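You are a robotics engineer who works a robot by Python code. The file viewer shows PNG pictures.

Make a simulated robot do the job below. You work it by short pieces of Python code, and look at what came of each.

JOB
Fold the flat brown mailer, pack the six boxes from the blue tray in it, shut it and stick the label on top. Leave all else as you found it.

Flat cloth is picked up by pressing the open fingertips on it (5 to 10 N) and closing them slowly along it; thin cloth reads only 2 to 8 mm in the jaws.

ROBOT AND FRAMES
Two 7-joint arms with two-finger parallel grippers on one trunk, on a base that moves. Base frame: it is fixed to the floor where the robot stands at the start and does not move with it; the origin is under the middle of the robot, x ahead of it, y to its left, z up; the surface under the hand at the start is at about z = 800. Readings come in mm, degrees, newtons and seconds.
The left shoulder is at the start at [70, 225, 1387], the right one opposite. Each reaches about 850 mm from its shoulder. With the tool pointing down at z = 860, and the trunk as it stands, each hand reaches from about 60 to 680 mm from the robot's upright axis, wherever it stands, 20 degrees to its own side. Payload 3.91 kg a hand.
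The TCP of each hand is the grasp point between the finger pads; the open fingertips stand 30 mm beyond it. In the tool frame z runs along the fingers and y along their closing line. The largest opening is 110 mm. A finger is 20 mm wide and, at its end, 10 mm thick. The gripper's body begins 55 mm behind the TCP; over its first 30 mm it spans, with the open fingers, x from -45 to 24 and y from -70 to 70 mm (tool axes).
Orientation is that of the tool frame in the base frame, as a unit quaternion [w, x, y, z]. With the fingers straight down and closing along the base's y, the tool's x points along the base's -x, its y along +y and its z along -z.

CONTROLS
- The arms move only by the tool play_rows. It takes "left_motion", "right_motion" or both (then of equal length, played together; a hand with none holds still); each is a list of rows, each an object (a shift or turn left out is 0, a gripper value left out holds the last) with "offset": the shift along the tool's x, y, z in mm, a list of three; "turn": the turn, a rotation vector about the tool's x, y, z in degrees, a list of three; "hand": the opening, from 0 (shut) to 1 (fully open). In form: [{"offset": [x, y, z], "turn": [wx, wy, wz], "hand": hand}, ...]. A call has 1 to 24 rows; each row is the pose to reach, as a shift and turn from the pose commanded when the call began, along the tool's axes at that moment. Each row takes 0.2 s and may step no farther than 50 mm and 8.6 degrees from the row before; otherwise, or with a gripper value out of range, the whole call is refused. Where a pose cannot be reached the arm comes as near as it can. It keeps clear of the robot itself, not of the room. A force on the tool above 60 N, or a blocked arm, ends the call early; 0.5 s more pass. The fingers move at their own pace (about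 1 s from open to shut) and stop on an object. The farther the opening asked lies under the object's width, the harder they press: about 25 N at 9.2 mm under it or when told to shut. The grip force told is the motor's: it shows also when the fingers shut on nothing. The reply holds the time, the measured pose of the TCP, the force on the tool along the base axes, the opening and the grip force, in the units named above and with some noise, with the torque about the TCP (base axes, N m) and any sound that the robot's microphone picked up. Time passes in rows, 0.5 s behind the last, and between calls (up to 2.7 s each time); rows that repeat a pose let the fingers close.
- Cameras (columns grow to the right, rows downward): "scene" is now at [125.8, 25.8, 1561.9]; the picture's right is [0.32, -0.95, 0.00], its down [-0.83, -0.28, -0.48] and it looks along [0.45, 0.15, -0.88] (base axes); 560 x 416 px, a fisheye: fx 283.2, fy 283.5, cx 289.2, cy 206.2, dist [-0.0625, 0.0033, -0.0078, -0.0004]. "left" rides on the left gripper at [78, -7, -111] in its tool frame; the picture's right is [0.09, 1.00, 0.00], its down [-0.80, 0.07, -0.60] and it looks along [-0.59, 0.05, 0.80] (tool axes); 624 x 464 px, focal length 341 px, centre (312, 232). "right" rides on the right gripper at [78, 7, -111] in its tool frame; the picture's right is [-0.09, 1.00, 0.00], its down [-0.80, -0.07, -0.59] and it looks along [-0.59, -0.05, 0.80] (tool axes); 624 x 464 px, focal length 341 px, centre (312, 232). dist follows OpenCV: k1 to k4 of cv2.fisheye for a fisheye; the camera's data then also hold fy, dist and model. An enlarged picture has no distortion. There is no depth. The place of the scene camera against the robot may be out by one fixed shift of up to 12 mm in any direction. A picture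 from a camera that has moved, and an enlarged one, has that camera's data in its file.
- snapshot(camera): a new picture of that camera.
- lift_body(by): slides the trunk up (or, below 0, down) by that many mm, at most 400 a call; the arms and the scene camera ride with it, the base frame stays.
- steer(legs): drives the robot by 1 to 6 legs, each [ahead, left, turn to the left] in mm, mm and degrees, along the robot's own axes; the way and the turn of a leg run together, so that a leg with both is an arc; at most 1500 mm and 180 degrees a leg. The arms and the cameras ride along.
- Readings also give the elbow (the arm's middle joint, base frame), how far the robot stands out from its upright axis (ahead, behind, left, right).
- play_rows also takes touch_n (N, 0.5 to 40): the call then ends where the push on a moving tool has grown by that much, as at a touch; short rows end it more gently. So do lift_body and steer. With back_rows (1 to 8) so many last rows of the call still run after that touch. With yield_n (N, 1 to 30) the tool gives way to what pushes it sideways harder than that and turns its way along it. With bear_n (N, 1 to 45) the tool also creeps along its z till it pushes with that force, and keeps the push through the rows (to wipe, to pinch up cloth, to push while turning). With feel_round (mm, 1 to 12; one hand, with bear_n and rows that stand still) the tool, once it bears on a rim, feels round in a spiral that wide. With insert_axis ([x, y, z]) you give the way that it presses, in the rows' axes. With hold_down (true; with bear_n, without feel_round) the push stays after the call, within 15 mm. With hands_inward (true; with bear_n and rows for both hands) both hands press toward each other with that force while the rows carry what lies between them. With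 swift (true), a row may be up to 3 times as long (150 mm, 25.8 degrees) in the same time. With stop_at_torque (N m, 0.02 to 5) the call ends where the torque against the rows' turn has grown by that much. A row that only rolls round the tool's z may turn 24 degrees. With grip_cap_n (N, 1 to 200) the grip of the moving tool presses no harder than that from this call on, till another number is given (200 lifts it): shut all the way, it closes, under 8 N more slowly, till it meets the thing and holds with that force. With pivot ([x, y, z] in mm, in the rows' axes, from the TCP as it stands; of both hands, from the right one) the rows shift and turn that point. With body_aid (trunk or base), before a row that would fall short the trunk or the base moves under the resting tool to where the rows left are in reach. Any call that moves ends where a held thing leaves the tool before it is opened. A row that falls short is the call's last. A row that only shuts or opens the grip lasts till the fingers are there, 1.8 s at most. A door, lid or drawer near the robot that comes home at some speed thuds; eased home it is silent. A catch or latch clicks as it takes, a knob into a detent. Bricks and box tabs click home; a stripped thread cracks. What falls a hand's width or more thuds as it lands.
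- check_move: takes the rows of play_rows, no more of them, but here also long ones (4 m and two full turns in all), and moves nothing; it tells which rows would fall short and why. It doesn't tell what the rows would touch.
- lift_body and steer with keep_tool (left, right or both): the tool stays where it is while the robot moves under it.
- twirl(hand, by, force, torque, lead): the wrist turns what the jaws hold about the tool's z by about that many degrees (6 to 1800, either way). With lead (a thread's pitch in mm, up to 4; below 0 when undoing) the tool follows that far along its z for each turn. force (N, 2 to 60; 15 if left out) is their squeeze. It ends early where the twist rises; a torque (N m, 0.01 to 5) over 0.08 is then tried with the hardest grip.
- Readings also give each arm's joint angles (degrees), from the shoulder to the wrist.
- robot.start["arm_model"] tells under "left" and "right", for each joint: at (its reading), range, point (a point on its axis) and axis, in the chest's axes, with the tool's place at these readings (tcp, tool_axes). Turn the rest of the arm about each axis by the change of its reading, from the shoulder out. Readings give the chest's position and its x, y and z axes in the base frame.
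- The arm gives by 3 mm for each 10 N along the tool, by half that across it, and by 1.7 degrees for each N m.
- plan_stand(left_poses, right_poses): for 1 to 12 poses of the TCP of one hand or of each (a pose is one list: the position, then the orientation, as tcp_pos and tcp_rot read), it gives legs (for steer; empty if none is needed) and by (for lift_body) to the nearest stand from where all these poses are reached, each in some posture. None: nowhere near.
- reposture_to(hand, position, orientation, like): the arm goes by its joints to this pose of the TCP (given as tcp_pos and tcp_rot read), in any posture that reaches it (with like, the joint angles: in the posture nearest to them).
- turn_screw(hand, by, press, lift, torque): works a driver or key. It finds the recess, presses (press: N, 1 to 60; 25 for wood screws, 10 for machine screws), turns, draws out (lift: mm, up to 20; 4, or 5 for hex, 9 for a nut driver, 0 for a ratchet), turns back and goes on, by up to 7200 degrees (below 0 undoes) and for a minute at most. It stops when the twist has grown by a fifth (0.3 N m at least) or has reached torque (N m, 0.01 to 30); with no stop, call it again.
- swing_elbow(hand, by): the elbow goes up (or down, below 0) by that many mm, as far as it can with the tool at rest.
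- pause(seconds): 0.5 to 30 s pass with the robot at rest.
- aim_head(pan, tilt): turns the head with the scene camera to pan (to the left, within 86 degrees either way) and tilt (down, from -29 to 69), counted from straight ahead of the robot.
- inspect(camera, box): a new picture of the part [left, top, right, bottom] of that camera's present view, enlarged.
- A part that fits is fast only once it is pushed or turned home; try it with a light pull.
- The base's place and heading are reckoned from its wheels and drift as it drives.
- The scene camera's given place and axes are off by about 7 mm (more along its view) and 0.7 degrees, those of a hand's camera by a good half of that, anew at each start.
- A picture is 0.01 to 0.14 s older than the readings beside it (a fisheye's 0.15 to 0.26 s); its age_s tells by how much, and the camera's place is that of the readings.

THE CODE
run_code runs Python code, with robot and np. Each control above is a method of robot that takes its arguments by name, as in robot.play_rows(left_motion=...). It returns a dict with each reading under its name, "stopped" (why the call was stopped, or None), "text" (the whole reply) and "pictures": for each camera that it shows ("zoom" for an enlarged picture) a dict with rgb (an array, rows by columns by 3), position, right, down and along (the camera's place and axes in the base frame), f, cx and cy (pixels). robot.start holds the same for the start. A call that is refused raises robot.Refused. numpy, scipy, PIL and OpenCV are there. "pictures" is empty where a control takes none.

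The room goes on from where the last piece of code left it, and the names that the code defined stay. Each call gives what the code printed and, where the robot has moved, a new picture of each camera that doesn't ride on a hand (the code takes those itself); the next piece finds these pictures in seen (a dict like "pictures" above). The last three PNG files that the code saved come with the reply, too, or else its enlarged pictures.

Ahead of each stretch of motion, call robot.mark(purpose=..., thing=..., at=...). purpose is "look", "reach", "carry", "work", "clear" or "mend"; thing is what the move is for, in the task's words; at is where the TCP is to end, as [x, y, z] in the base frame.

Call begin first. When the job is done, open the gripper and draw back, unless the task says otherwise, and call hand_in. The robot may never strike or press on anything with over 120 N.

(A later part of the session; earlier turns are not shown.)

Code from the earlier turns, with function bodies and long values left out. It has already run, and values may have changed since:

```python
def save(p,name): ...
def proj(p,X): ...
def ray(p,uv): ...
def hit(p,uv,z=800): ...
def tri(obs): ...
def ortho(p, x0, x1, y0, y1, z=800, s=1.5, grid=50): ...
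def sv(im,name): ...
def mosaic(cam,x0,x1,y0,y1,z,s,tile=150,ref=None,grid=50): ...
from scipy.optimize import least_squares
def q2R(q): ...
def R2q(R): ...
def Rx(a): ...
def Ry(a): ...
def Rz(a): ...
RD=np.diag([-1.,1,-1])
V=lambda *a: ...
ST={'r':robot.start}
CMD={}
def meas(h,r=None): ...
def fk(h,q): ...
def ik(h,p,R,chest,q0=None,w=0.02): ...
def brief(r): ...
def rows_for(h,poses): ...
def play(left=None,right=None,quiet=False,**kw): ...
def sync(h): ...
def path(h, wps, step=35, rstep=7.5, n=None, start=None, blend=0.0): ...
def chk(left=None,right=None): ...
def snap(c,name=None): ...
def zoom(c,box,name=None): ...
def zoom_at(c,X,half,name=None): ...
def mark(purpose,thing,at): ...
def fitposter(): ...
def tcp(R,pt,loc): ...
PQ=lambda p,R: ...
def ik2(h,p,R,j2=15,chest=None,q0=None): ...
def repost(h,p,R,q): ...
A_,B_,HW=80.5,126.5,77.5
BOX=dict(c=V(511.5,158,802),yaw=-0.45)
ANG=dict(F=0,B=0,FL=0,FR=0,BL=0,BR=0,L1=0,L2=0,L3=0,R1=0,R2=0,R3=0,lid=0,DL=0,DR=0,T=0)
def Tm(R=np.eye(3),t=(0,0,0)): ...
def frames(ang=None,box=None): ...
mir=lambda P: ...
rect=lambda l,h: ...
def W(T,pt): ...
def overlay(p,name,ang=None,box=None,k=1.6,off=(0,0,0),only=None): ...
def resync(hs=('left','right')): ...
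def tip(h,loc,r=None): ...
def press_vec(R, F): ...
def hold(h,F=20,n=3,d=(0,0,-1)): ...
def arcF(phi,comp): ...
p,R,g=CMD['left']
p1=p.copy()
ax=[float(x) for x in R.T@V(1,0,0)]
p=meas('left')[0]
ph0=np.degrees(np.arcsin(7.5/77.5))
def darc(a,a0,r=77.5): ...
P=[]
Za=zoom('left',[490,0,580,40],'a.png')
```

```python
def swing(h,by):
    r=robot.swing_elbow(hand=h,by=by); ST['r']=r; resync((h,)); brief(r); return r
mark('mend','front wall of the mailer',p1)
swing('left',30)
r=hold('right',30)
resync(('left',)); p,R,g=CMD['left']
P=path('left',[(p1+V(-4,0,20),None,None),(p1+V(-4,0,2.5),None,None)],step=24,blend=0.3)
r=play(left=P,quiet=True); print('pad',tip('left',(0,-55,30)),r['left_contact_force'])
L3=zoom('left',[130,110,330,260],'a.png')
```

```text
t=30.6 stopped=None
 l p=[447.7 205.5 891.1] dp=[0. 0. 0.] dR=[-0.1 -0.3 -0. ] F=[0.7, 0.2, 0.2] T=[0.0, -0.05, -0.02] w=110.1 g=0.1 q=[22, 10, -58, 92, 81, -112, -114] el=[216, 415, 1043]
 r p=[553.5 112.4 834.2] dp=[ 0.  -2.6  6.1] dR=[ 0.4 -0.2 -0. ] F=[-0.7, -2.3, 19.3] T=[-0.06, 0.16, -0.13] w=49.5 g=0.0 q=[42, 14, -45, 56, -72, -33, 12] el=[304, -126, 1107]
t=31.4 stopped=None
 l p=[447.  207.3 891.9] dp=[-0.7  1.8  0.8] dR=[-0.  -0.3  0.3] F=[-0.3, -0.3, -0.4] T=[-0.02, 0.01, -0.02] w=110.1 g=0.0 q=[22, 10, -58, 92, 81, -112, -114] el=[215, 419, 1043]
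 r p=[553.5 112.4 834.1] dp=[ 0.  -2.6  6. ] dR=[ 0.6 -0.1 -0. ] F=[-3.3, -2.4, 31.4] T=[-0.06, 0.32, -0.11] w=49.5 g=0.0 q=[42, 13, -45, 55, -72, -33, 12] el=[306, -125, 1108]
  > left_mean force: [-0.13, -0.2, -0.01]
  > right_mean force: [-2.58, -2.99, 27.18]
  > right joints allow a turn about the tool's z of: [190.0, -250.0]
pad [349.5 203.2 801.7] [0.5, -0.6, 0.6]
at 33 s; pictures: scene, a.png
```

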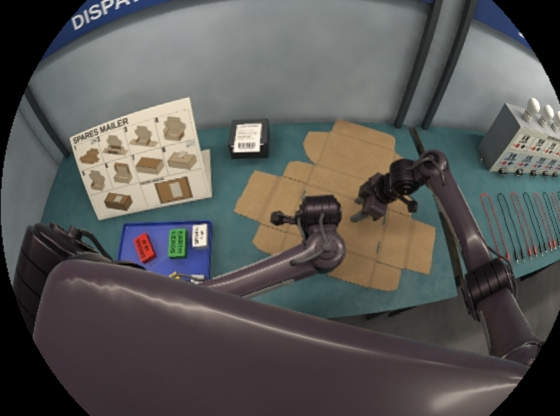

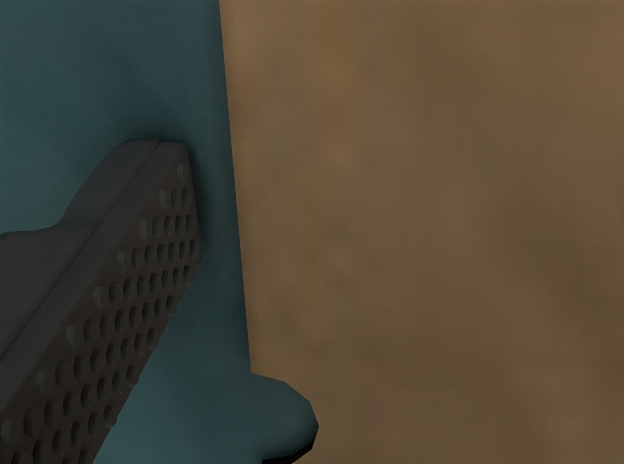

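```python
brief(ST['r'])
print('pad corners',hit(L3,(186,143),801),hit(L3,(202,256),801))
print('edge',hit(L3,(219,0),803),hit(L3,(233,150),803),hit(L3,(251,372),803))
resync(('left',)); p,R,g=CMD['left']
P=[]
for a in(0,10,20,30,40,50,60,70,80,90):
    dx,dz=darc(a,0); P.append((p+V(dx+7,0,dz),R,None))
chk(left=P)
```

```text
t=32.6 stopped=None
 l p=[403.1 203.4 834.2] dp=[ 0.  -2.8 -0.5] dR=[-0.  -0.1  0.2] F=[0.5, -0.6, 0.6] T=[0.0, -0.03, 0.0] w=110.1 g=0.0 q=[4, 4, -47, 93, 69, -94, -112] el=[130, 385, 1019]
 r p=[553.5 112.4 834.1] dp=[-0.5 -2.   9. ] dR=[ 0.6 -0.1 -0. ] F=[-4.5, -2.8, 29.8] T=[-0.05, 0.27, -0.2] w=49.5 g=0.1 q=[42, 13, -45, 55, -72, -33, 12] el=[304, -125, 1110]
  > left joints allow a turn about the tool's z of: [180.0, -80.0]
pad corners [349.3 213.7 801. ] [349.5 195.1 801. ]
edge [356.5 235.1 803. ] [356.4 214.  803. ] [355.6 174.7 803. ]
every row is in reach
at 33 s; pictures: scene
```

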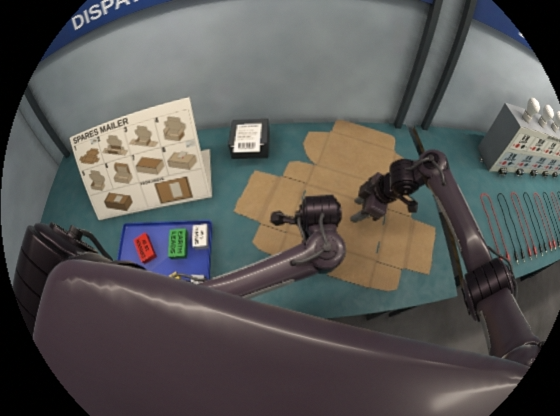

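```python
resync(('left',)); p,R0_,g=CMD['left']; R=Rz(-1.0)@R0_; pc=p+R0_@V(0,-55,30)-R@V(0,-55,30)
mark('work','front wall of the mailer',pc+V(12,0,26))
P=[(pc+V(dx,0,dz),R,None) for dx,dz in((1.5,-0.7),(3,-0.7),(5,-0.7),(6.5,-0.7),(6.5,-0.7))]
r=play(left=P,bear_n=3); print('pad',tip('left',(0,-55,30)))
CMD['left'][0]=p=meas('left')[0]; p1=p.copy(); z0=tip('left',(0,-55,30))[2]
ax=[float(x) for x in R.T@V(1,0,0)]
P=[]
for a in(0,0,0,0,1,2.5,4.5,7,9.5,12,14.5,17,19,21):
    dx,dz=darc(a,0); P.append((p+V(dx,0,dz),R,None))
r=play(left=P,bear_n=15,insert_axis=ax)
print('pad',tip('left',(0,-55,30)),'holder',tip('right',(10,0,30)))
L3=zoom('left',[130,110,330,260],'a.png'); Z2=zoom('scene',[335,245,405,300],'c.png')
```

```text
t=33.7 stopped=None
 l p=[407.8 203.1 831.5] dp=[-1.8  0.6 -2. ] dR=[-0.1  0.3 -0.1] F=[-3.2, 1.9, 2.2] T=[0.06, 0.22, -0.08] w=110.1 g=0.1 q=[5, 3, -46, 92, 68, -94, -113] el=[136, 382, 1018]
 r p=[553.5 112.4 834.1] dp=[-0.5 -2.   9. ] dR=[ 0.5 -0.   0.1] F=[-2.9, -3.4, 29.5] T=[-0.09, 0.25, -0.13] w=49.5 g=0.0 q=[42, 13, -45, 55, -72, -33, 12] el=[304, -125, 1110]
  > left joints allow a turn about the tool's z of: [180.0, -90.0]
pad [354.  204.1 799.4]
t=36.9 stopped=None
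 l p=[415.1 203.6 858.2] dp=[ 2.2  0.5 -1.1] dR=[ 0.2  1.  -0.3] F=[-15.1, 1.1, -0.3] T=[0.04, 0.42, -0.11] w=110.2 g=0.3 q=[9, 7, -50, 94, 67, -101, -108] el=[157, 398, 1024]
 r p=[553.6 112.4 834.1] dp=[-0.4 -2.   9. ] dR=[ 0.5 -0.2  0.1] F=[-0.9, -3.0, 29.3] T=[-0.05, 0.26, -0.11] w=49.5 g=0.0 q=[42, 13, -45, 54, -71, -33, 11] el=[306, -123, 1107]
  > left joints allow a turn about the tool's z of: [150.0, -50.0]
pad [360.9 204.9 826.8] holder [553.7 113.6 802.5]
at 37 s; pictures: scene, a.png, c.png
```

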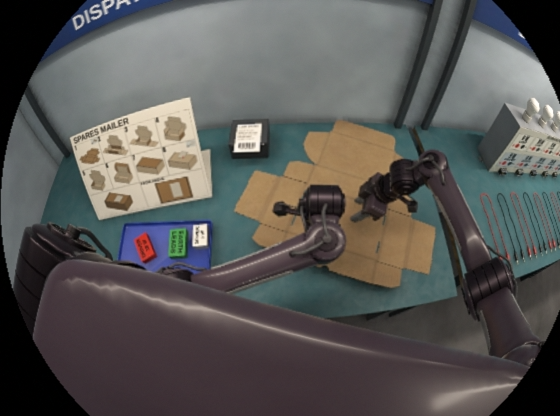

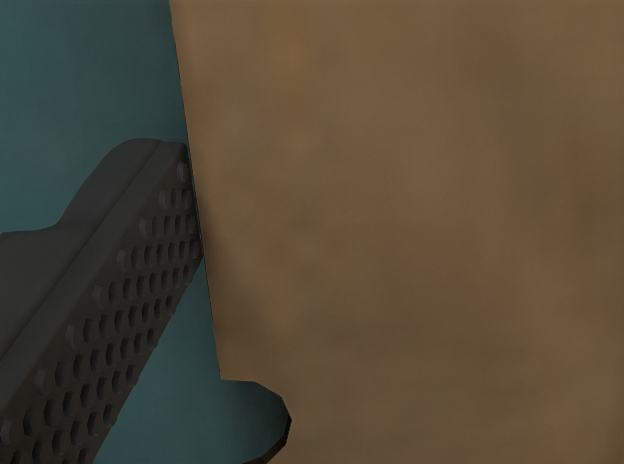

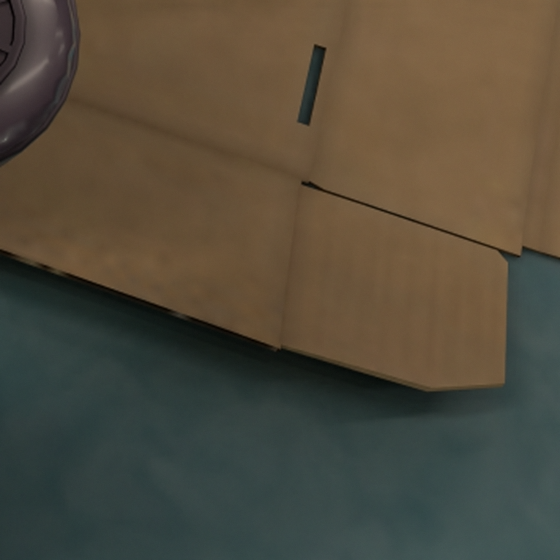

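```python
CMD['left'][0]=p=meas('left')[0]; CMD['left'][1]=R
ph0=np.degrees(np.arcsin((tip('left',(0,-55,30))[2]-z0)/77.5)); print(ph0)
P=[]
for a in np.r_[ph0,np.linspace(ph0,35,7)]:
    dx,dz=darc(a,ph0); P.append((p+V(dx,0,dz),R,None))
mark('work','front wall of the mailer',P[-1][0])
r=play(left=P,bear_n=18,insert_axis=ax)
t=tip('left',(0,-55,30)); ph=np.arcsin((t[2]-z0)/77.5); F=r['left_contact_force']
print('pad',t,'phi',np.degrees(ph),'Ft',-F[0]*np.sin(ph)-F[2]*np.cos(ph),'N',-F[0]*np.cos(ph)+F[2]*np.sin(ph))
L3=zoom('left',[130,110,330,260],'a.png'); Z2=zoom('scene',[335,235,405,300],'c.png')
```

```text
20.696642056426345
t=38.8 stopped=None
 l p=[443.2 204.2 878. ] dp=[19.1  0.6  2.7] dR=[ 0.  -0.1  0.2] F=[0.2, -0.1, 0.2] T=[0.02, 0.0, 0.01] w=110.1 g=0.0 q=[13, 6, -49, 94, 65, -103, -107] el=[176, 399, 1030]
 r p=[553.7 112.4 834.1] dp=[-0.3 -2.   9. ] dR=[ 0.5 -0.   0. ] F=[-3.6, -3.7, 28.5] T=[-0.09, 0.3, -0.16] w=49.5 g=0.0 q=[42, 13, -45, 55, -72, -33, 12] el=[302, -122, 1110]
  > left joints allow a turn about the tool's z of: [140.0, -40.0]
pad [389.6 205.  845.5] phi 36.52049188548922 Ft -0.2797508638260497 N -0.04170676430243658
at 39 s; pictures: scene, a.png, c.png
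```

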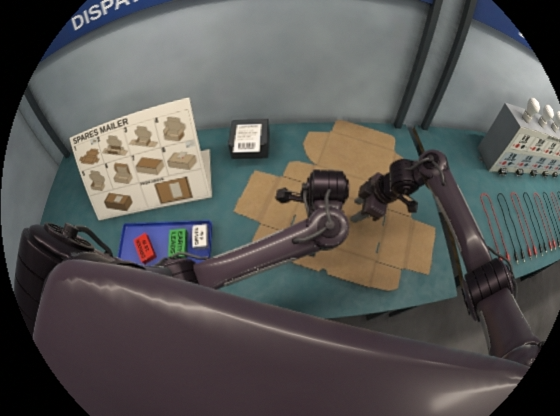

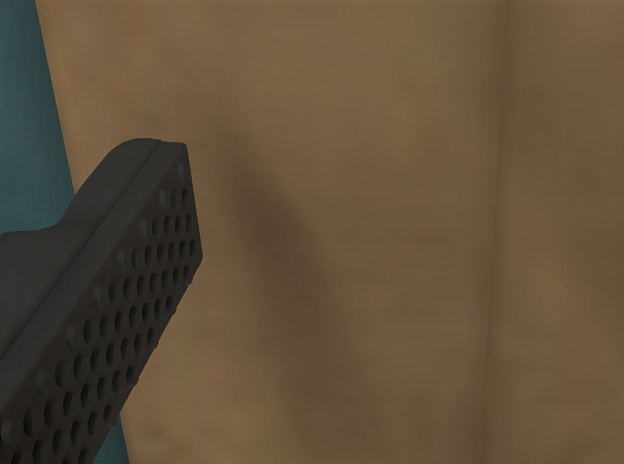

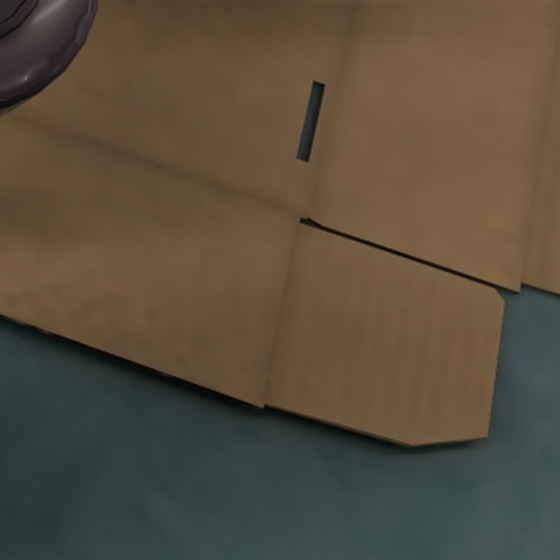

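```python
resync(('left',)); CX,CZ=433.3,800.5
def padF(r,th,tilt,y=205):
    R=Rz(-1.0)@Ry(-tilt)@Rz(-90)@RD; a=np.radians(th)
    return (tcp(R,(CX-r*np.cos(a),y,CZ+r*np.sin(a)),(0,-55,30)),R,None)
mark('mend','front wall of the mailer',padF(83,1,8)[0])
P=path('left',[padF(87,13,8),padF(83,1.2,8)],step=22,blend=0.3)
r=play(left=P); print('pad',tip('left',(0,-55,30)))
L3=zoom('left',[130,110,330,260],'a.png')
print('pad corners',hit(L3,(186,143),802),hit(L3,(202,256),802))
resync(('left',))
PF=[padF(*a) for a in[(78,0.9,8),(73.5,1.3,8),(72.5,5,9),(72.5,10,11),(72.5,16,13),(72.5,23,16),(72,30,18),(70,38,20),(67,47,20),(65,57,20),(64,68,20),(64,79,20),(64,90,20),(64,99,20),(64,105,20)]]
chk(left=PF)
```

```text
t=40.1 stopped=None
 l p=[399.9 203.8 838.2] dp=[-0.7 -0.3 -1.4] dR=[ 0.1 -0.3  0.2] F=[-0.2, 0.2, 0.4] T=[-0.02, 0.0, -0.02] w=110.1 g=0.1 q=[1, 5, -48, 98, 66, -88, -109] el=[110, 393, 1020]
 r p=[553.7 112.4 834.1] dp=[-0.3 -2.   9. ] dR=[ 0.5 -0.   0.1] F=[-4.0, -3.5, 29.6] T=[-0.05, 0.26, -0.23] w=49.5 g=0.1 q=[42, 13, -45, 55, -72, -33, 12] el=[307, -123, 1109]
  > left joints allow a turn about the tool's z of: [190.0, -300.0]
pad [349.8 204.5 800.6]
pad corners [351.  215.6 802. ] [350.9 197.2 802. ]
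every row is in reach
at 40 s; pictures: scene, a.png
```

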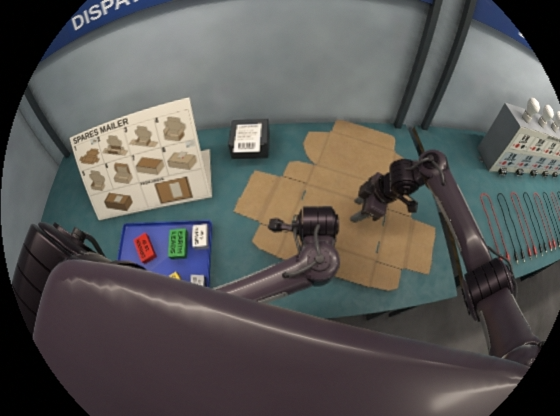

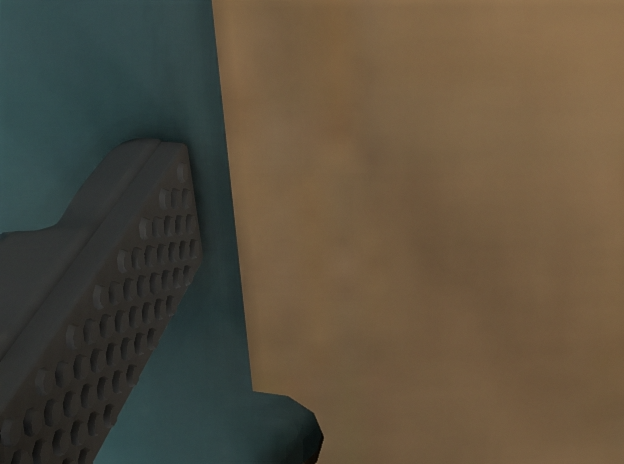

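```python
t=tip('left',(0,-55,30))
ex=t[0]+hit(L3,(229,150),809.3)[0]-hit(L3,(187,143),t[2])[0]; print('edge x',ex)
CX=min(max(ex+77.0,432),435.5); print(CX)
PF=[padF(*a) for a in[(78,0.9,8),(73.5,1.3,8),(72.5,5,9),(72.5,10,11),(72.5,16,13),(72.5,23,16),(72,30,18),(70,38,20),(67,47,20),(65,57,20),(64,68,20),(64,79,20),(64,90,20),(64,99,20),(64,105,20)]]
mark('work','front wall of the mailer',PF[-1][0])
r=play(left=PF); print('pad',tip('left',(0,-55,30)))
L4=snap('left','a.png'); Z=zoom('scene',[250,170,420,305],'b.png')
```

```text
edge x 356.8448887068339
433.8448887068339
t=43.4 stopped=None
 l p=[489.  203.2 909.4] dp=[-2.8 -1.1  0.1] dR=[-0.1  0.5 -0. ] F=[-3.2, -0.4, 2.7] T=[-0.07, 0.23, 0.03] w=110.1 g=0.2 q=[10, 6, -46, 100, 58, -88, -102] el=[162, 398, 1025]
 r p=[553.7 112.3 834.1] dp=[-0.3 -2.1  9. ] dR=[ 0.6 -0.1  0.1] F=[-2.0, -3.2, 29.7] T=[-0.07, 0.32, -0.11] w=49.5 g=0.1 q=[42, 13, -45, 55, -71, -33, 12] el=[304, -124, 1105]
  > left joints allow a turn about the tool's z of: [190.0, -300.0]
pad [447.2 203.8 862.7]
at 43 s; pictures: scene, a.png, b.png
```

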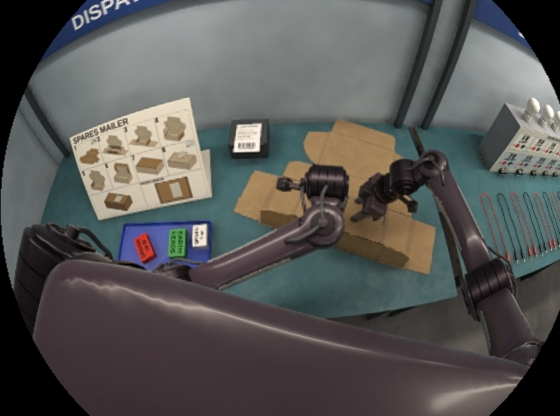

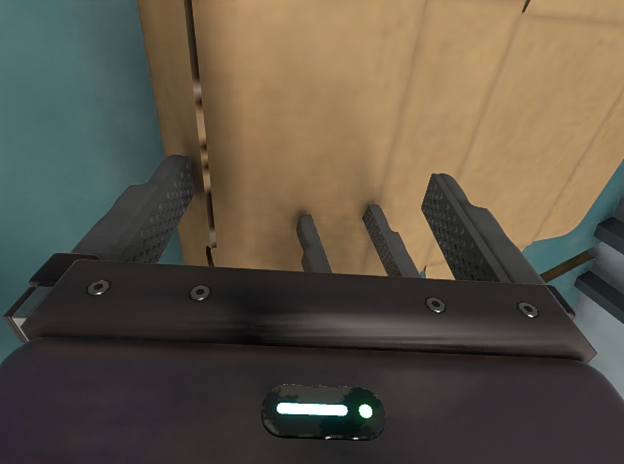

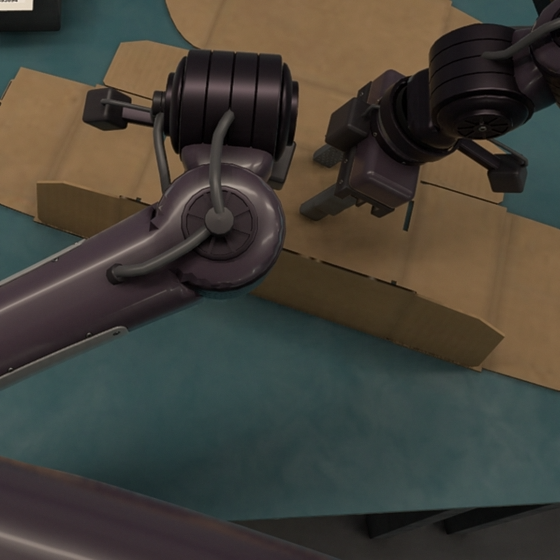

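```python
PF=[padF(*a) for a in[(64,97,20),(64,85,20),(66,70,20)]]
mark('clear','front wall of the mailer',PF[-1][0])
r=play(left=PF); print('pad',tip('left',(0,-55,30)))
L4=snap('left','a.png'); Z=zoom('scene',[335,225,410,300],'b.png')
BOX['c']=V(513.5,159.5,802); BOX['yaw']=-1.0
overlay(L4,'c.png',ang=dict(F=85))
```

```text
t=44.5 stopped=None
 l p=[451.5 205.1 908.9] dp=[-1.2  0.8 -0.6] dR=[-0.1 -0.1 -0.1] F=[-2.0, 1.4, 0.0] T=[0.07, 0.03, -0.03] w=110.1 g=0.1 q=[10, 13, -54, 106, 62, -89, -98] el=[155, 433, 1027]
 r p=[553.7 112.4 834.1] dp=[-0.3 -2.   9. ] dR=[ 0.6 -0.1  0.1] F=[-2.6, -3.6, 30.6] T=[-0.08, 0.27, -0.19] w=49.5 g=0.1 q=[42, 13, -45, 55, -72, -33, 12] el=[304, -124, 1105]
  > left joints allow a turn about the tool's z of: [190.0, -290.0]
pad [410.2 205.8 861.8]
at 44 s; pictures: scene, a.png, b.png, c.png
```

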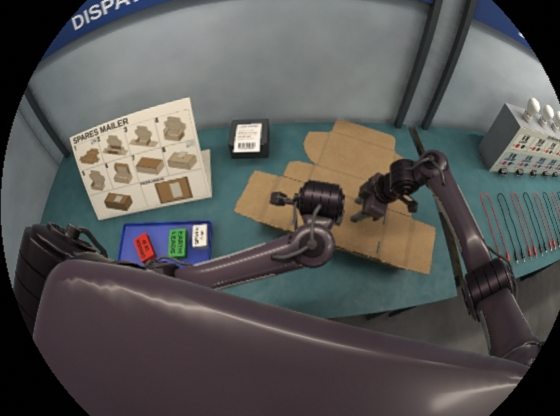

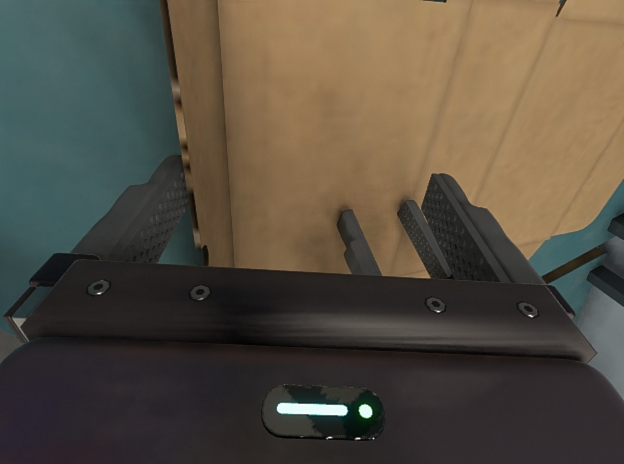

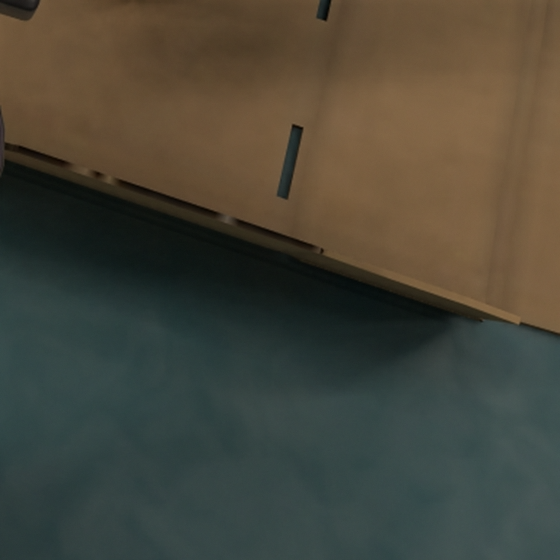

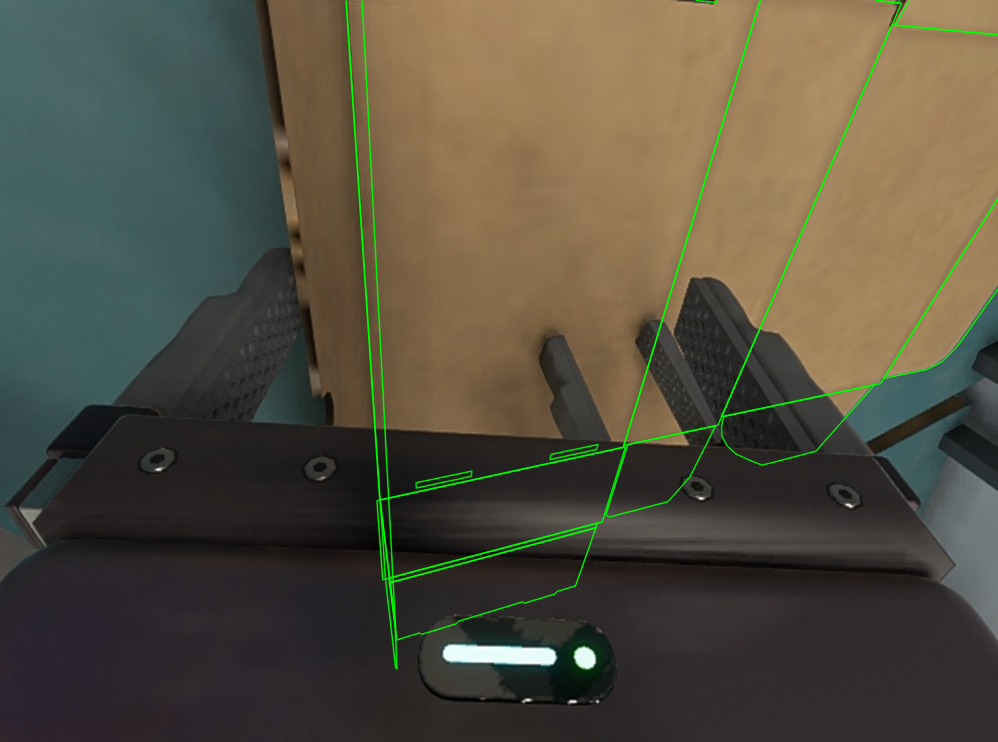

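```python
PF=[padF(*a) for a in[(67,60,20),(69,50,20),(70,42,20),(70,42,20),(70,42,20)]]
r=play(left=PF); print('pad',tip('left',(0,-55,30)))
L4=snap('left','a.png'); Z=zoom('scene',[335,225,410,300],'b.png')
overlay(L4,'c.png',ang=dict(F=55))
```

```text
t=45.6 stopped=None
 l p=[422.2 206.  893.8] dp=[-1.   1.7 -0.5] dR=[-0.1 -0.1 -0. ] F=[-0.2, 1.5, 0.5] T=[-0.02, -0.01, -0.02] w=110.1 g=0.1 q=[6, 15, -57, 109, 63, -86, -95] el=[136, 445, 1024]
 r p=[553.7 112.4 834.1] dp=[-0.3 -2.   9. ] dR=[ 0.6 -0.1  0.1] F=[-1.9, -3.1, 30.8] T=[-0.07, 0.29, -0.16] w=49.5 g=0.1 q=[42, 13, -45, 55, -72, -33, 12] el=[304, -124, 1105]
  > left_mean force: [-0.25, -0.15, 0.06]
  > right_mean force: [-2.26, -3.22, 30.14]
  > left joints allow a turn about the tool's z of: [200.0, -290.0]
pad [380.9 206.7 846.7]
at 46 s; pictures: scene, a.png, b.png, c.png
```

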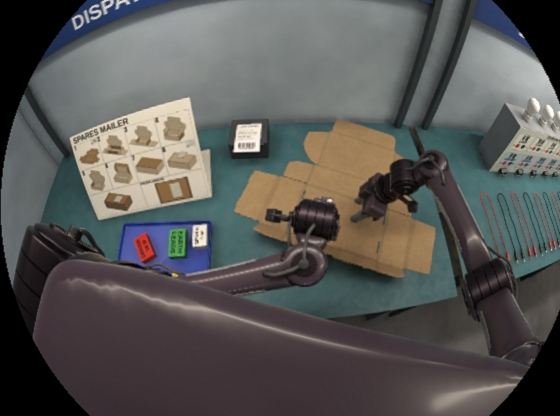

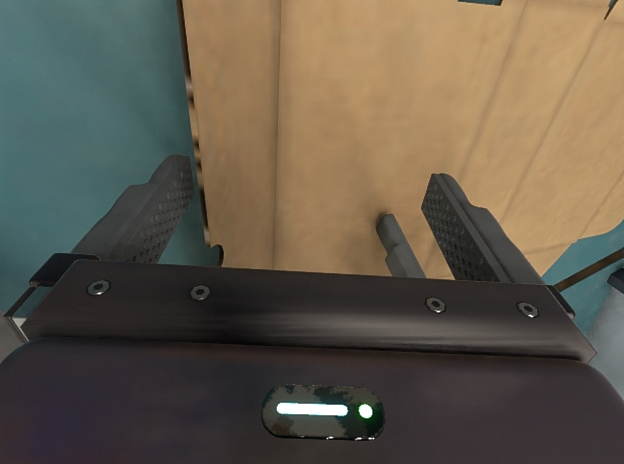

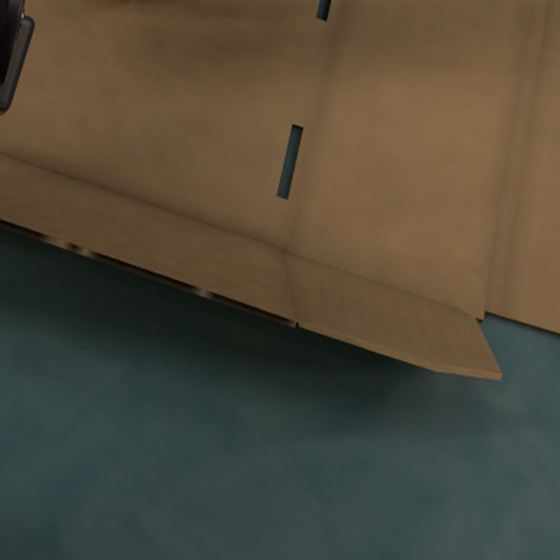

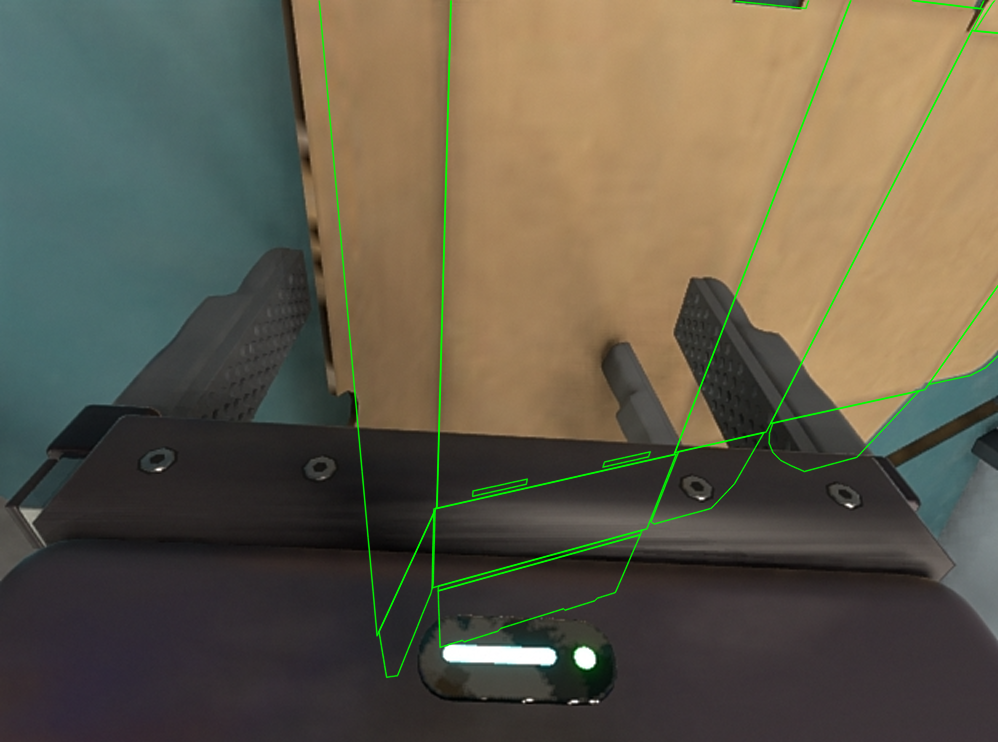

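```python
resync(('left',))
PF=[padF(*a) for a in[(66,56,20),(64,72,20),(63,88,20),(62,104,20),(62,119,19),(62,132,17),(62,143,15),(62,150,14),(62,152,14),(62,152,14),(62,152,14)]]
c=chk(left=PF)
mark('work','front wall of the mailer',PF[-1][0])
r=play(left=PF); t=tip('left',(0,-55,30)); print('pad',t,np.degrees(np.arctan2(t[2]-CZ,CX-t[0])))
L4=snap('left','a.png')
PF=[padF(*a) for a in[(62,143,15),(62,128,17),(63,112,19),(64,96,20),(65,82,20),(66,70,20)]]
mark('clear','front wall of the mailer',PF[-1][0])
r=play(left=PF); print('pad',tip('left',(0,-55,30)))
L5=snap('left'); Z=zoom('scene',[335,225,410,300],'b.png')
overlay(L5,'c.png',ang=dict(F=85))
```

```text
every row is in reach
t=48.0 stopped=None
 l p=[532.7 201.6 877.5] dp=[-2.  -2.6  5.5] dR=[-0.3  1.6  0.1] F=[-9.2, 0.3, 11.2] T=[-0.06, 0.96, 0.03] w=110.1 g=0.2 q=[14, -5, -34, 83, 49, -86, -106] el=[185, 345, 1033]
 r p=[553.6 112.3 834.1] dp=[-0.4 -2.1  9. ] dR=[ 0.7 -0.2  0.1] F=[-0.2, -2.0, 29.4] T=[-0.02, 0.31, -0.11] w=49.5 g=0.2 q=[42, 13, -45, 55, -71, -33, 11] el=[306, -124, 1108]
  > left_mean force: [-10.59, -0.22, 12.62]
  > right_mean force: [0.78, -2.06, 28.59]
  > left joints allow a turn about the tool's z of: [260.0, -10.0]
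pad [485.4 202.1 836.4] 145.19341268529985
t=49.5 stopped=None
 l p=[454.2 204.1 910.4] dp=[ 1.5 -0.2  0.9] dR=[-0.3 -0.3  0.1] F=[-1.0, 0.3, -0.1] T=[0.03, 0.01, -0.01] w=110.1 g=0.2 q=[10, 13, -54, 106, 60, -89, -96] el=[155, 430, 1027]
 r p=[553.7 112.4 834.1] dp=[-0.3 -2.   9. ] dR=[ 0.6 -0.1  0.1] F=[-2.4, -3.1, 30.7] T=[-0.07, 0.26, -0.17] w=49.5 g=0.1 q=[42, 13, -45, 55, -72, -33, 12] el=[304, -124, 1107]
  > left joints allow a turn about the tool's z of: [190.0, -290.0]
pad [413.  204.5 863.2]
at 50 s; pictures: scene, a.png, b.png, c.png
```

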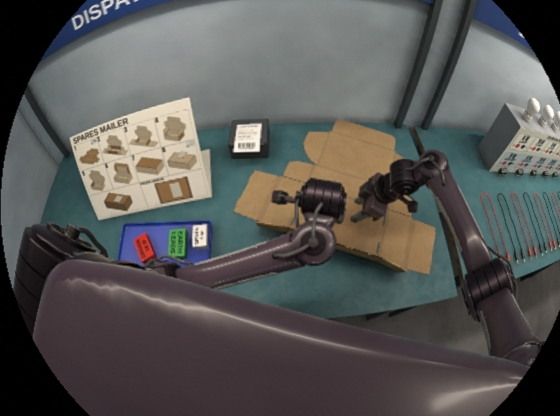

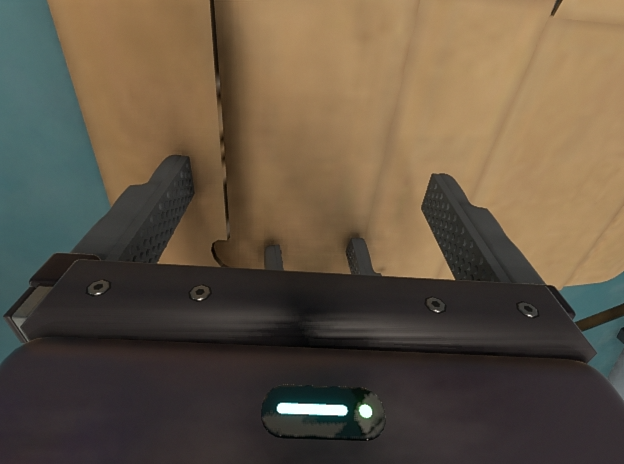

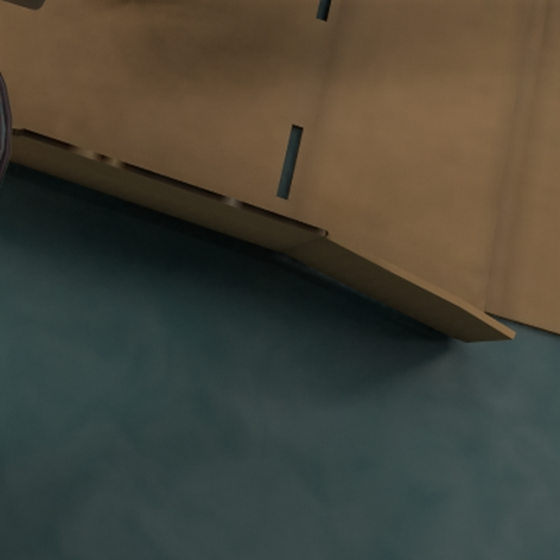

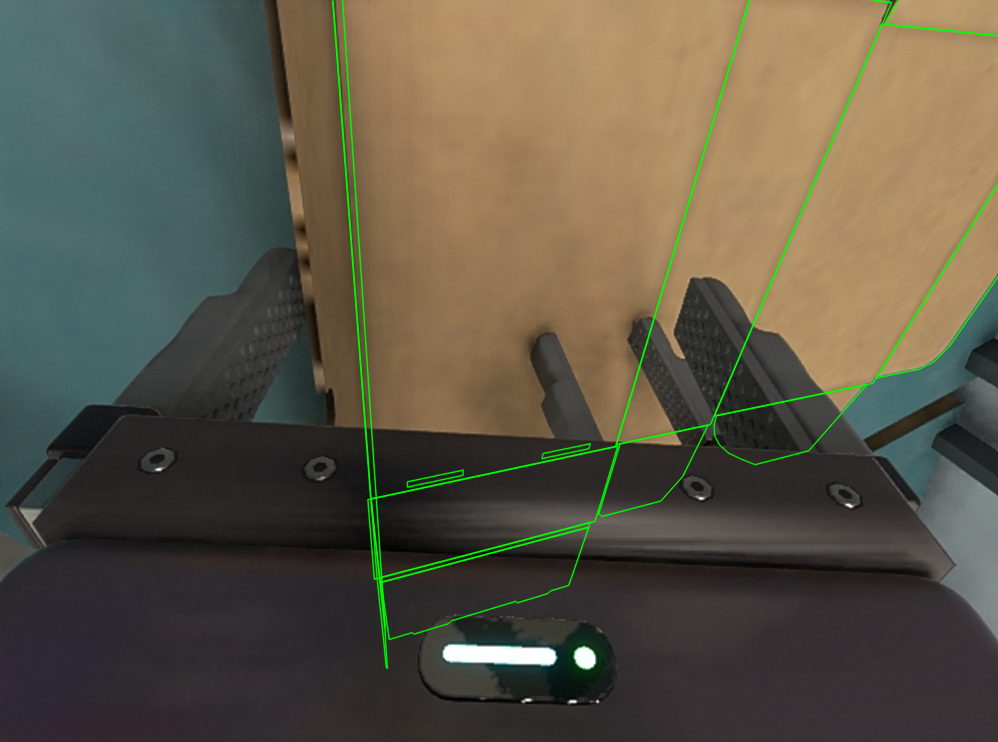

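```python
resync(('left',))
BOX['c']=V(513.7,159.3,801.5); BOX['yaw']=-1.0
def Bw(pt): return W(frames()['base'],pt)
def fing(R,pt,s,w):  # pose that puts the pad's tip middle of finger s (tool y sign) at pt, opening w
    return (tcp(R,pt,(0,s*w/2,30)),R,w/110)
def earF(sg,u,n,w,r=40,phi=80):
    a=np.radians(phi); pt=Bw((-A_-r*np.cos(a)+n*np.sin(a),sg*(124+u),r*np.sin(a)+n*np.cos(a)))
    R=Rz(BOX['yaw'])@Ry(-(90-phi))@Rz(-90*sg)@RD
    return fing(R,pt,sg,w)
p,R,g=CMD['left']
above=earF(1,56,-50,80,r=108)
P=path('left',[(p+V(-12,0,8),None,None),(p+V(-22,10,38),None,None),above],step=32,blend=0.6)
chk(left=P)
mark('reach','front left ear of the mailer',above[0])
r=play(left=P)
L5=snap('left'); overlay(L5,'a.png',ang=dict(F=70)); Z=zoom('scene',[250,170,420,305]); overlay(Z,'b.png',ang=dict(F=70),off=(-8,-5.5,0))
```

```text
every row is in reach
t=51.4 stopped=None
 l p=[321.5 343.2 922. ] dp=[-2.3  0.6  0.2] dR=[-0.  -0.3  0.3] F=[-0.4, 0.2, 0.2] T=[0.05, 0.01, 0.02] w=79.5 g=0.1 q=[-18, 32, -38, 134, 67, -95, -110] el=[29, 530, 1064]
 r p=[553.7 112.4 834.1] dp=[-0.3 -2.   9. ] dR=[0.4 0.1 0. ] F=[-2.7, -3.9, 29.6] T=[-0.08, 0.27, -0.2] w=49.5 g=0.0 q=[42, 13, -45, 55, -71, -33, 12] el=[303, -122, 1106]
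  > left joints allow a turn about the tool's z of: [110.0, -60.0]
at 51 s; pictures: scene, a.png, b.png
```

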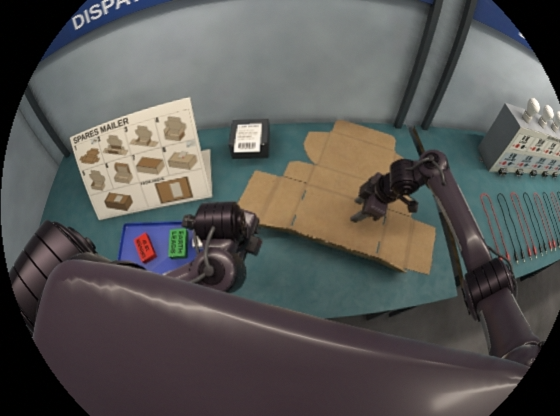

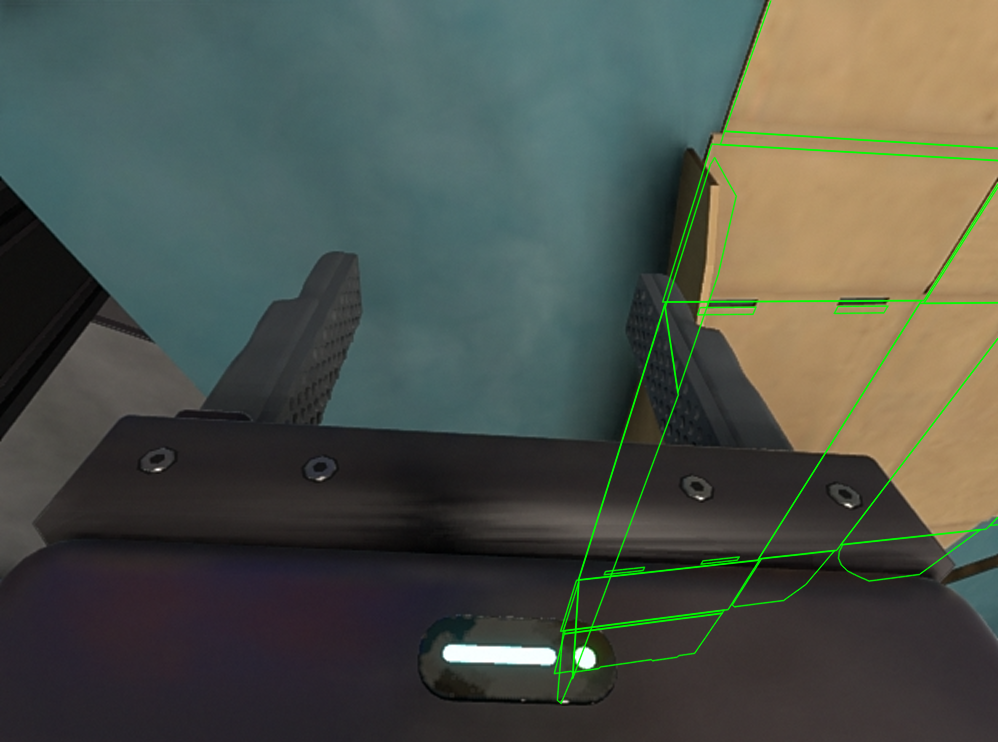

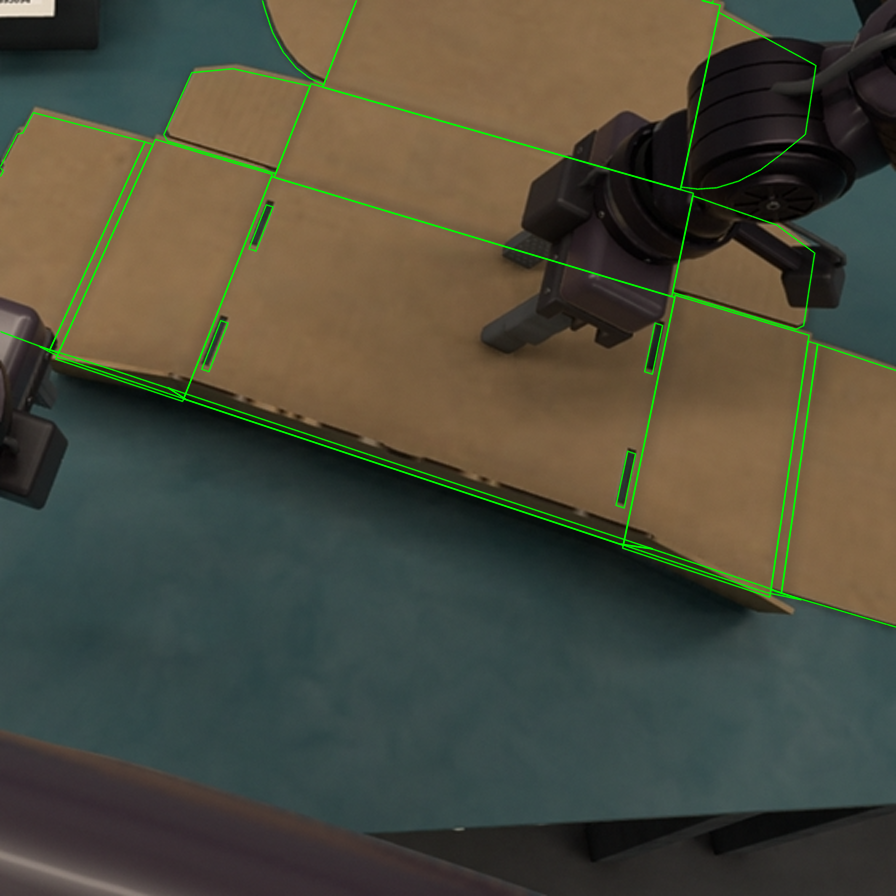

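```python
SOFF=V(-8,-5.5,0)
def fit(obs,free=(),pose=False,ang=None,k=1.0,apply=False):
    # obs: (picture, panel, local point, pixel); scene pictures get SOFF
    a0=dict(ANG); a0.update(ang or {})
    def un(x):
        a=dict(a0); a.update({n:x[i] for i,n in enumerate(free)}); b=dict(BOX)
        if pose: b['c']=BOX['c']+V(x[-3],x[-2],0); b['yaw']=BOX['yaw']+x[-1]
        return a,b
    def f(x):
        a,b=un(x); F=frames(a,b); out=[]
        for p,n,pt,uv in obs:
            X=W(F[n],pt)+(SOFF if p['position'][2]>1250 else 0); d=np.linalg.norm(X-p['position'])
            out+=list((proj(p,X)-np.array(uv)/k)*d/p['f'])
        return np.array(out)
    s=least_squares(f,[a0[n] for n in free]+([0,0,0] if pose else []))
    a,b=un(s.x); print({n:round(a[n],1) for n in free},b['c'],'yaw %.2f'%b['yaw'],'res mm',s.fun)
    if apply: ANG.update(a); BOX.update(b)
    return a,b
fit([(Z,'F',(HW,-124.7,0),(170,374)),(Z,'F',(HW,124.7,0),(655,536)),(Z,'FR',(76.5,-59.5,0),(793,611)),(L5,'FL',(76.5,59.5,0),(714,186)),(L5,'FL',(76.5,7,0),(690,150))],free=('F','FL','FR'),ang=dict(F=75),k=1.6,apply=True)
resync(('left',))
way=[earF(1,56,-45,80,r=75),earF(1,56,-36,80,r=45),earF(1,55,-16,80),earF(1,53,2,80),earF(1,48,20,80),earF(1,34,38,80),earF(1,14,50,80),earF(1,-10,50,78),earF(1,-28,40,62),earF(1,-38,28,44),earF(1,-43,17,26),earF(1,-45,9,12),earF(1,-45,5,0),earF(1,-45,5,0),earF(1,-45,5,0),earF(1,-45,5,0)]
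c=chk(left=way)
```

```text
{'F': np.float64(74.3), 'FL': np.float64(-8.4), 'FR': np.float64(-8.4)} [513.7 159.3 801.5] yaw -1.00 res mm [ 0.7  1.3 -0.1  0.2  1.2  0.5  0.8  3.7 -0.6  2.7]
every row is in reach
at 51 s; pictures: scene
```

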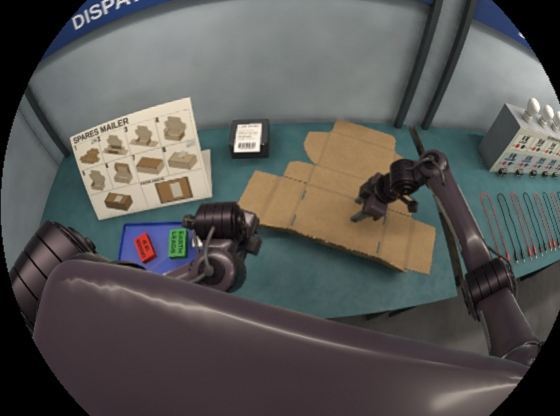

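```python
mark('work','front left ear of the mailer',way[-1][0])
r=play(left=way,grip_cap_n=8)
L5=snap('left','a.png'); Z=zoom('scene',[250,170,420,305],'b.png')
```

```text
t=55.4 stopped=None
 l p=[430.  238.  872.8] dp=[ 2.6 -1.8  1.5] dR=[-0.2 -0.5  0.4] F=[1.7, -0.1, 0.2] T=[-0.03, -0.01, 0.0] w=64.6 g=0.0 q=[4, 10, -45, 103, 66, -92, -111] el=[128, 420, 1023]
 r p=[553.7 112.4 834.1] dp=[-0.3 -2.   9. ] dR=[ 0.6 -0.1  0.1] F=[-2.9, -3.7, 30.2] T=[-0.07, 0.29, -0.17] w=49.5 g=0.0 q=[42, 13, -45, 55, -72, -33, 12] el=[303, -126, 1107]
  > left_mean force: [0.43, 0.46, 0.18]
  > right_mean force: [-2.42, -3.3, 30.54]
  > left joints allow a turn about the tool's z of: [170.0, -80.0]
at 56 s; pictures: scene, a.png, b.png
```

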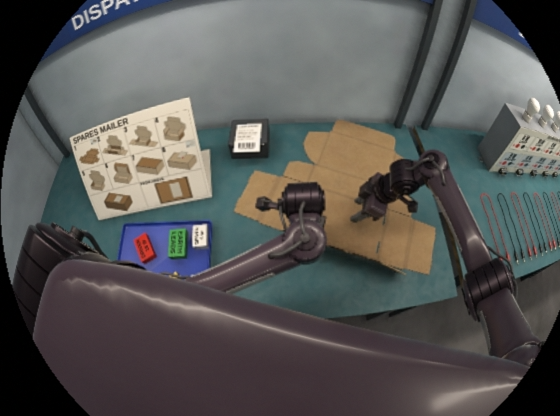

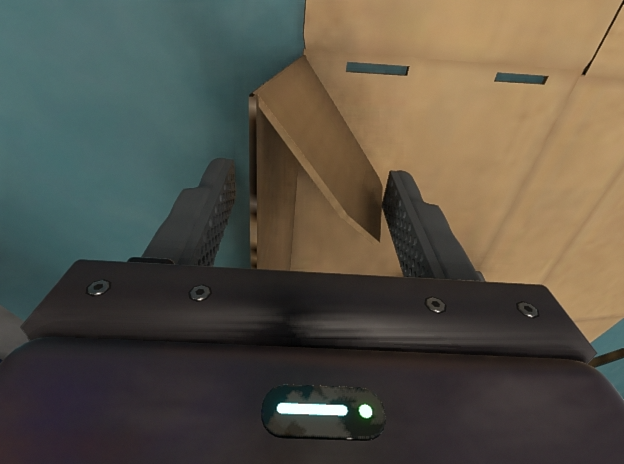

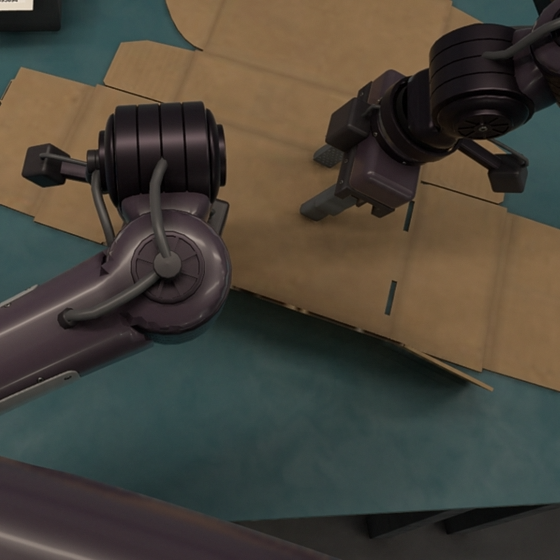

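```python
p,R,g=CMD['left']
r=play(left=[(p,R,0.0)],grip_cap_n=10)
L5=snap('left','a.png')
```

```text
t=57.3 stopped=None
 l p=[429.6 237.9 872.7] dp=[ 2.2 -1.9  1.4] dR=[-0.1 -0.4  0.2] F=[-1.2, 0.2, 0.3] T=[-0.02, 0.03, 0.02] w=36.5 g=0.6 q=[4, 10, -45, 103, 66, -92, -111] el=[128, 415, 1020]
 r p=[553.7 112.4 834.1] dp=[-0.3 -2.   9. ] dR=[ 0.6 -0.1  0.1] F=[-2.2, -3.4, 30.6] T=[-0.03, 0.26, -0.16] w=49.5 g=0.1 q=[42, 13, -45, 55, -72, -33, 12] el=[303, -126, 1107]
  > left_mean force: [0.1, 0.17, 0.35]
  > right_mean force: [-2.15, -2.98, 30.68]
  > left joints allow a turn about the tool's z of: [170.0, -80.0]
at 57 s; pictures: scene, a.png
```

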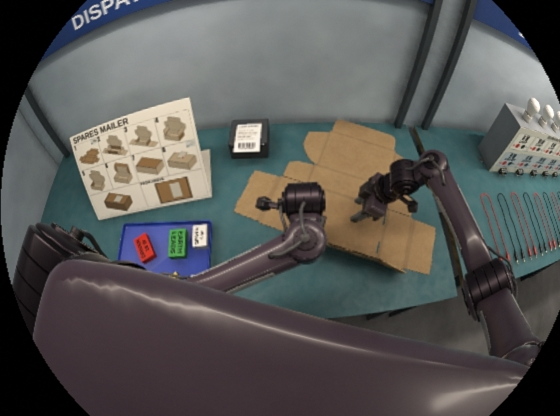

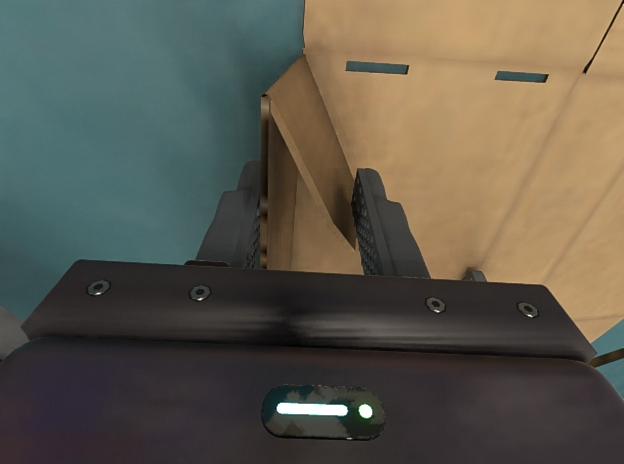

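```python
r=play(left=[(p,R,0.0)],grip_cap_n=10)
L5=snap('left','a.png')
```

```text
t=58.4 stopped=None
 l p=[429.2 236.5 870.9] dp=[ 1.8 -3.3 -0.4] dR=[-0.1 -0.4  0.1] F=[-2.7, 0.6, 0.5] T=[0.06, 0.16, -0.03] w=16.2 g=2.2 q=[4, 10, -45, 103, 66, -92, -110] el=[128, 415, 1020]
 r p=[553.7 112.4 834.1] dp=[-0.3 -2.   9. ] dR=[ 0.6 -0.1  0.1] F=[-2.4, -3.9, 30.1] T=[-0.08, 0.29, -0.16] w=49.5 g=0.1 q=[42, 13, -45, 55, -72, -33, 12] el=[303, -126, 1107]
  > left_mean force: [-0.42, 0.19, 0.49]
  > right_mean force: [-2.18, -3.3, 30.42]
  > left joints allow a turn about the tool's z of: [170.0, -80.0]
at 58 s; pictures: scene, a.png
```

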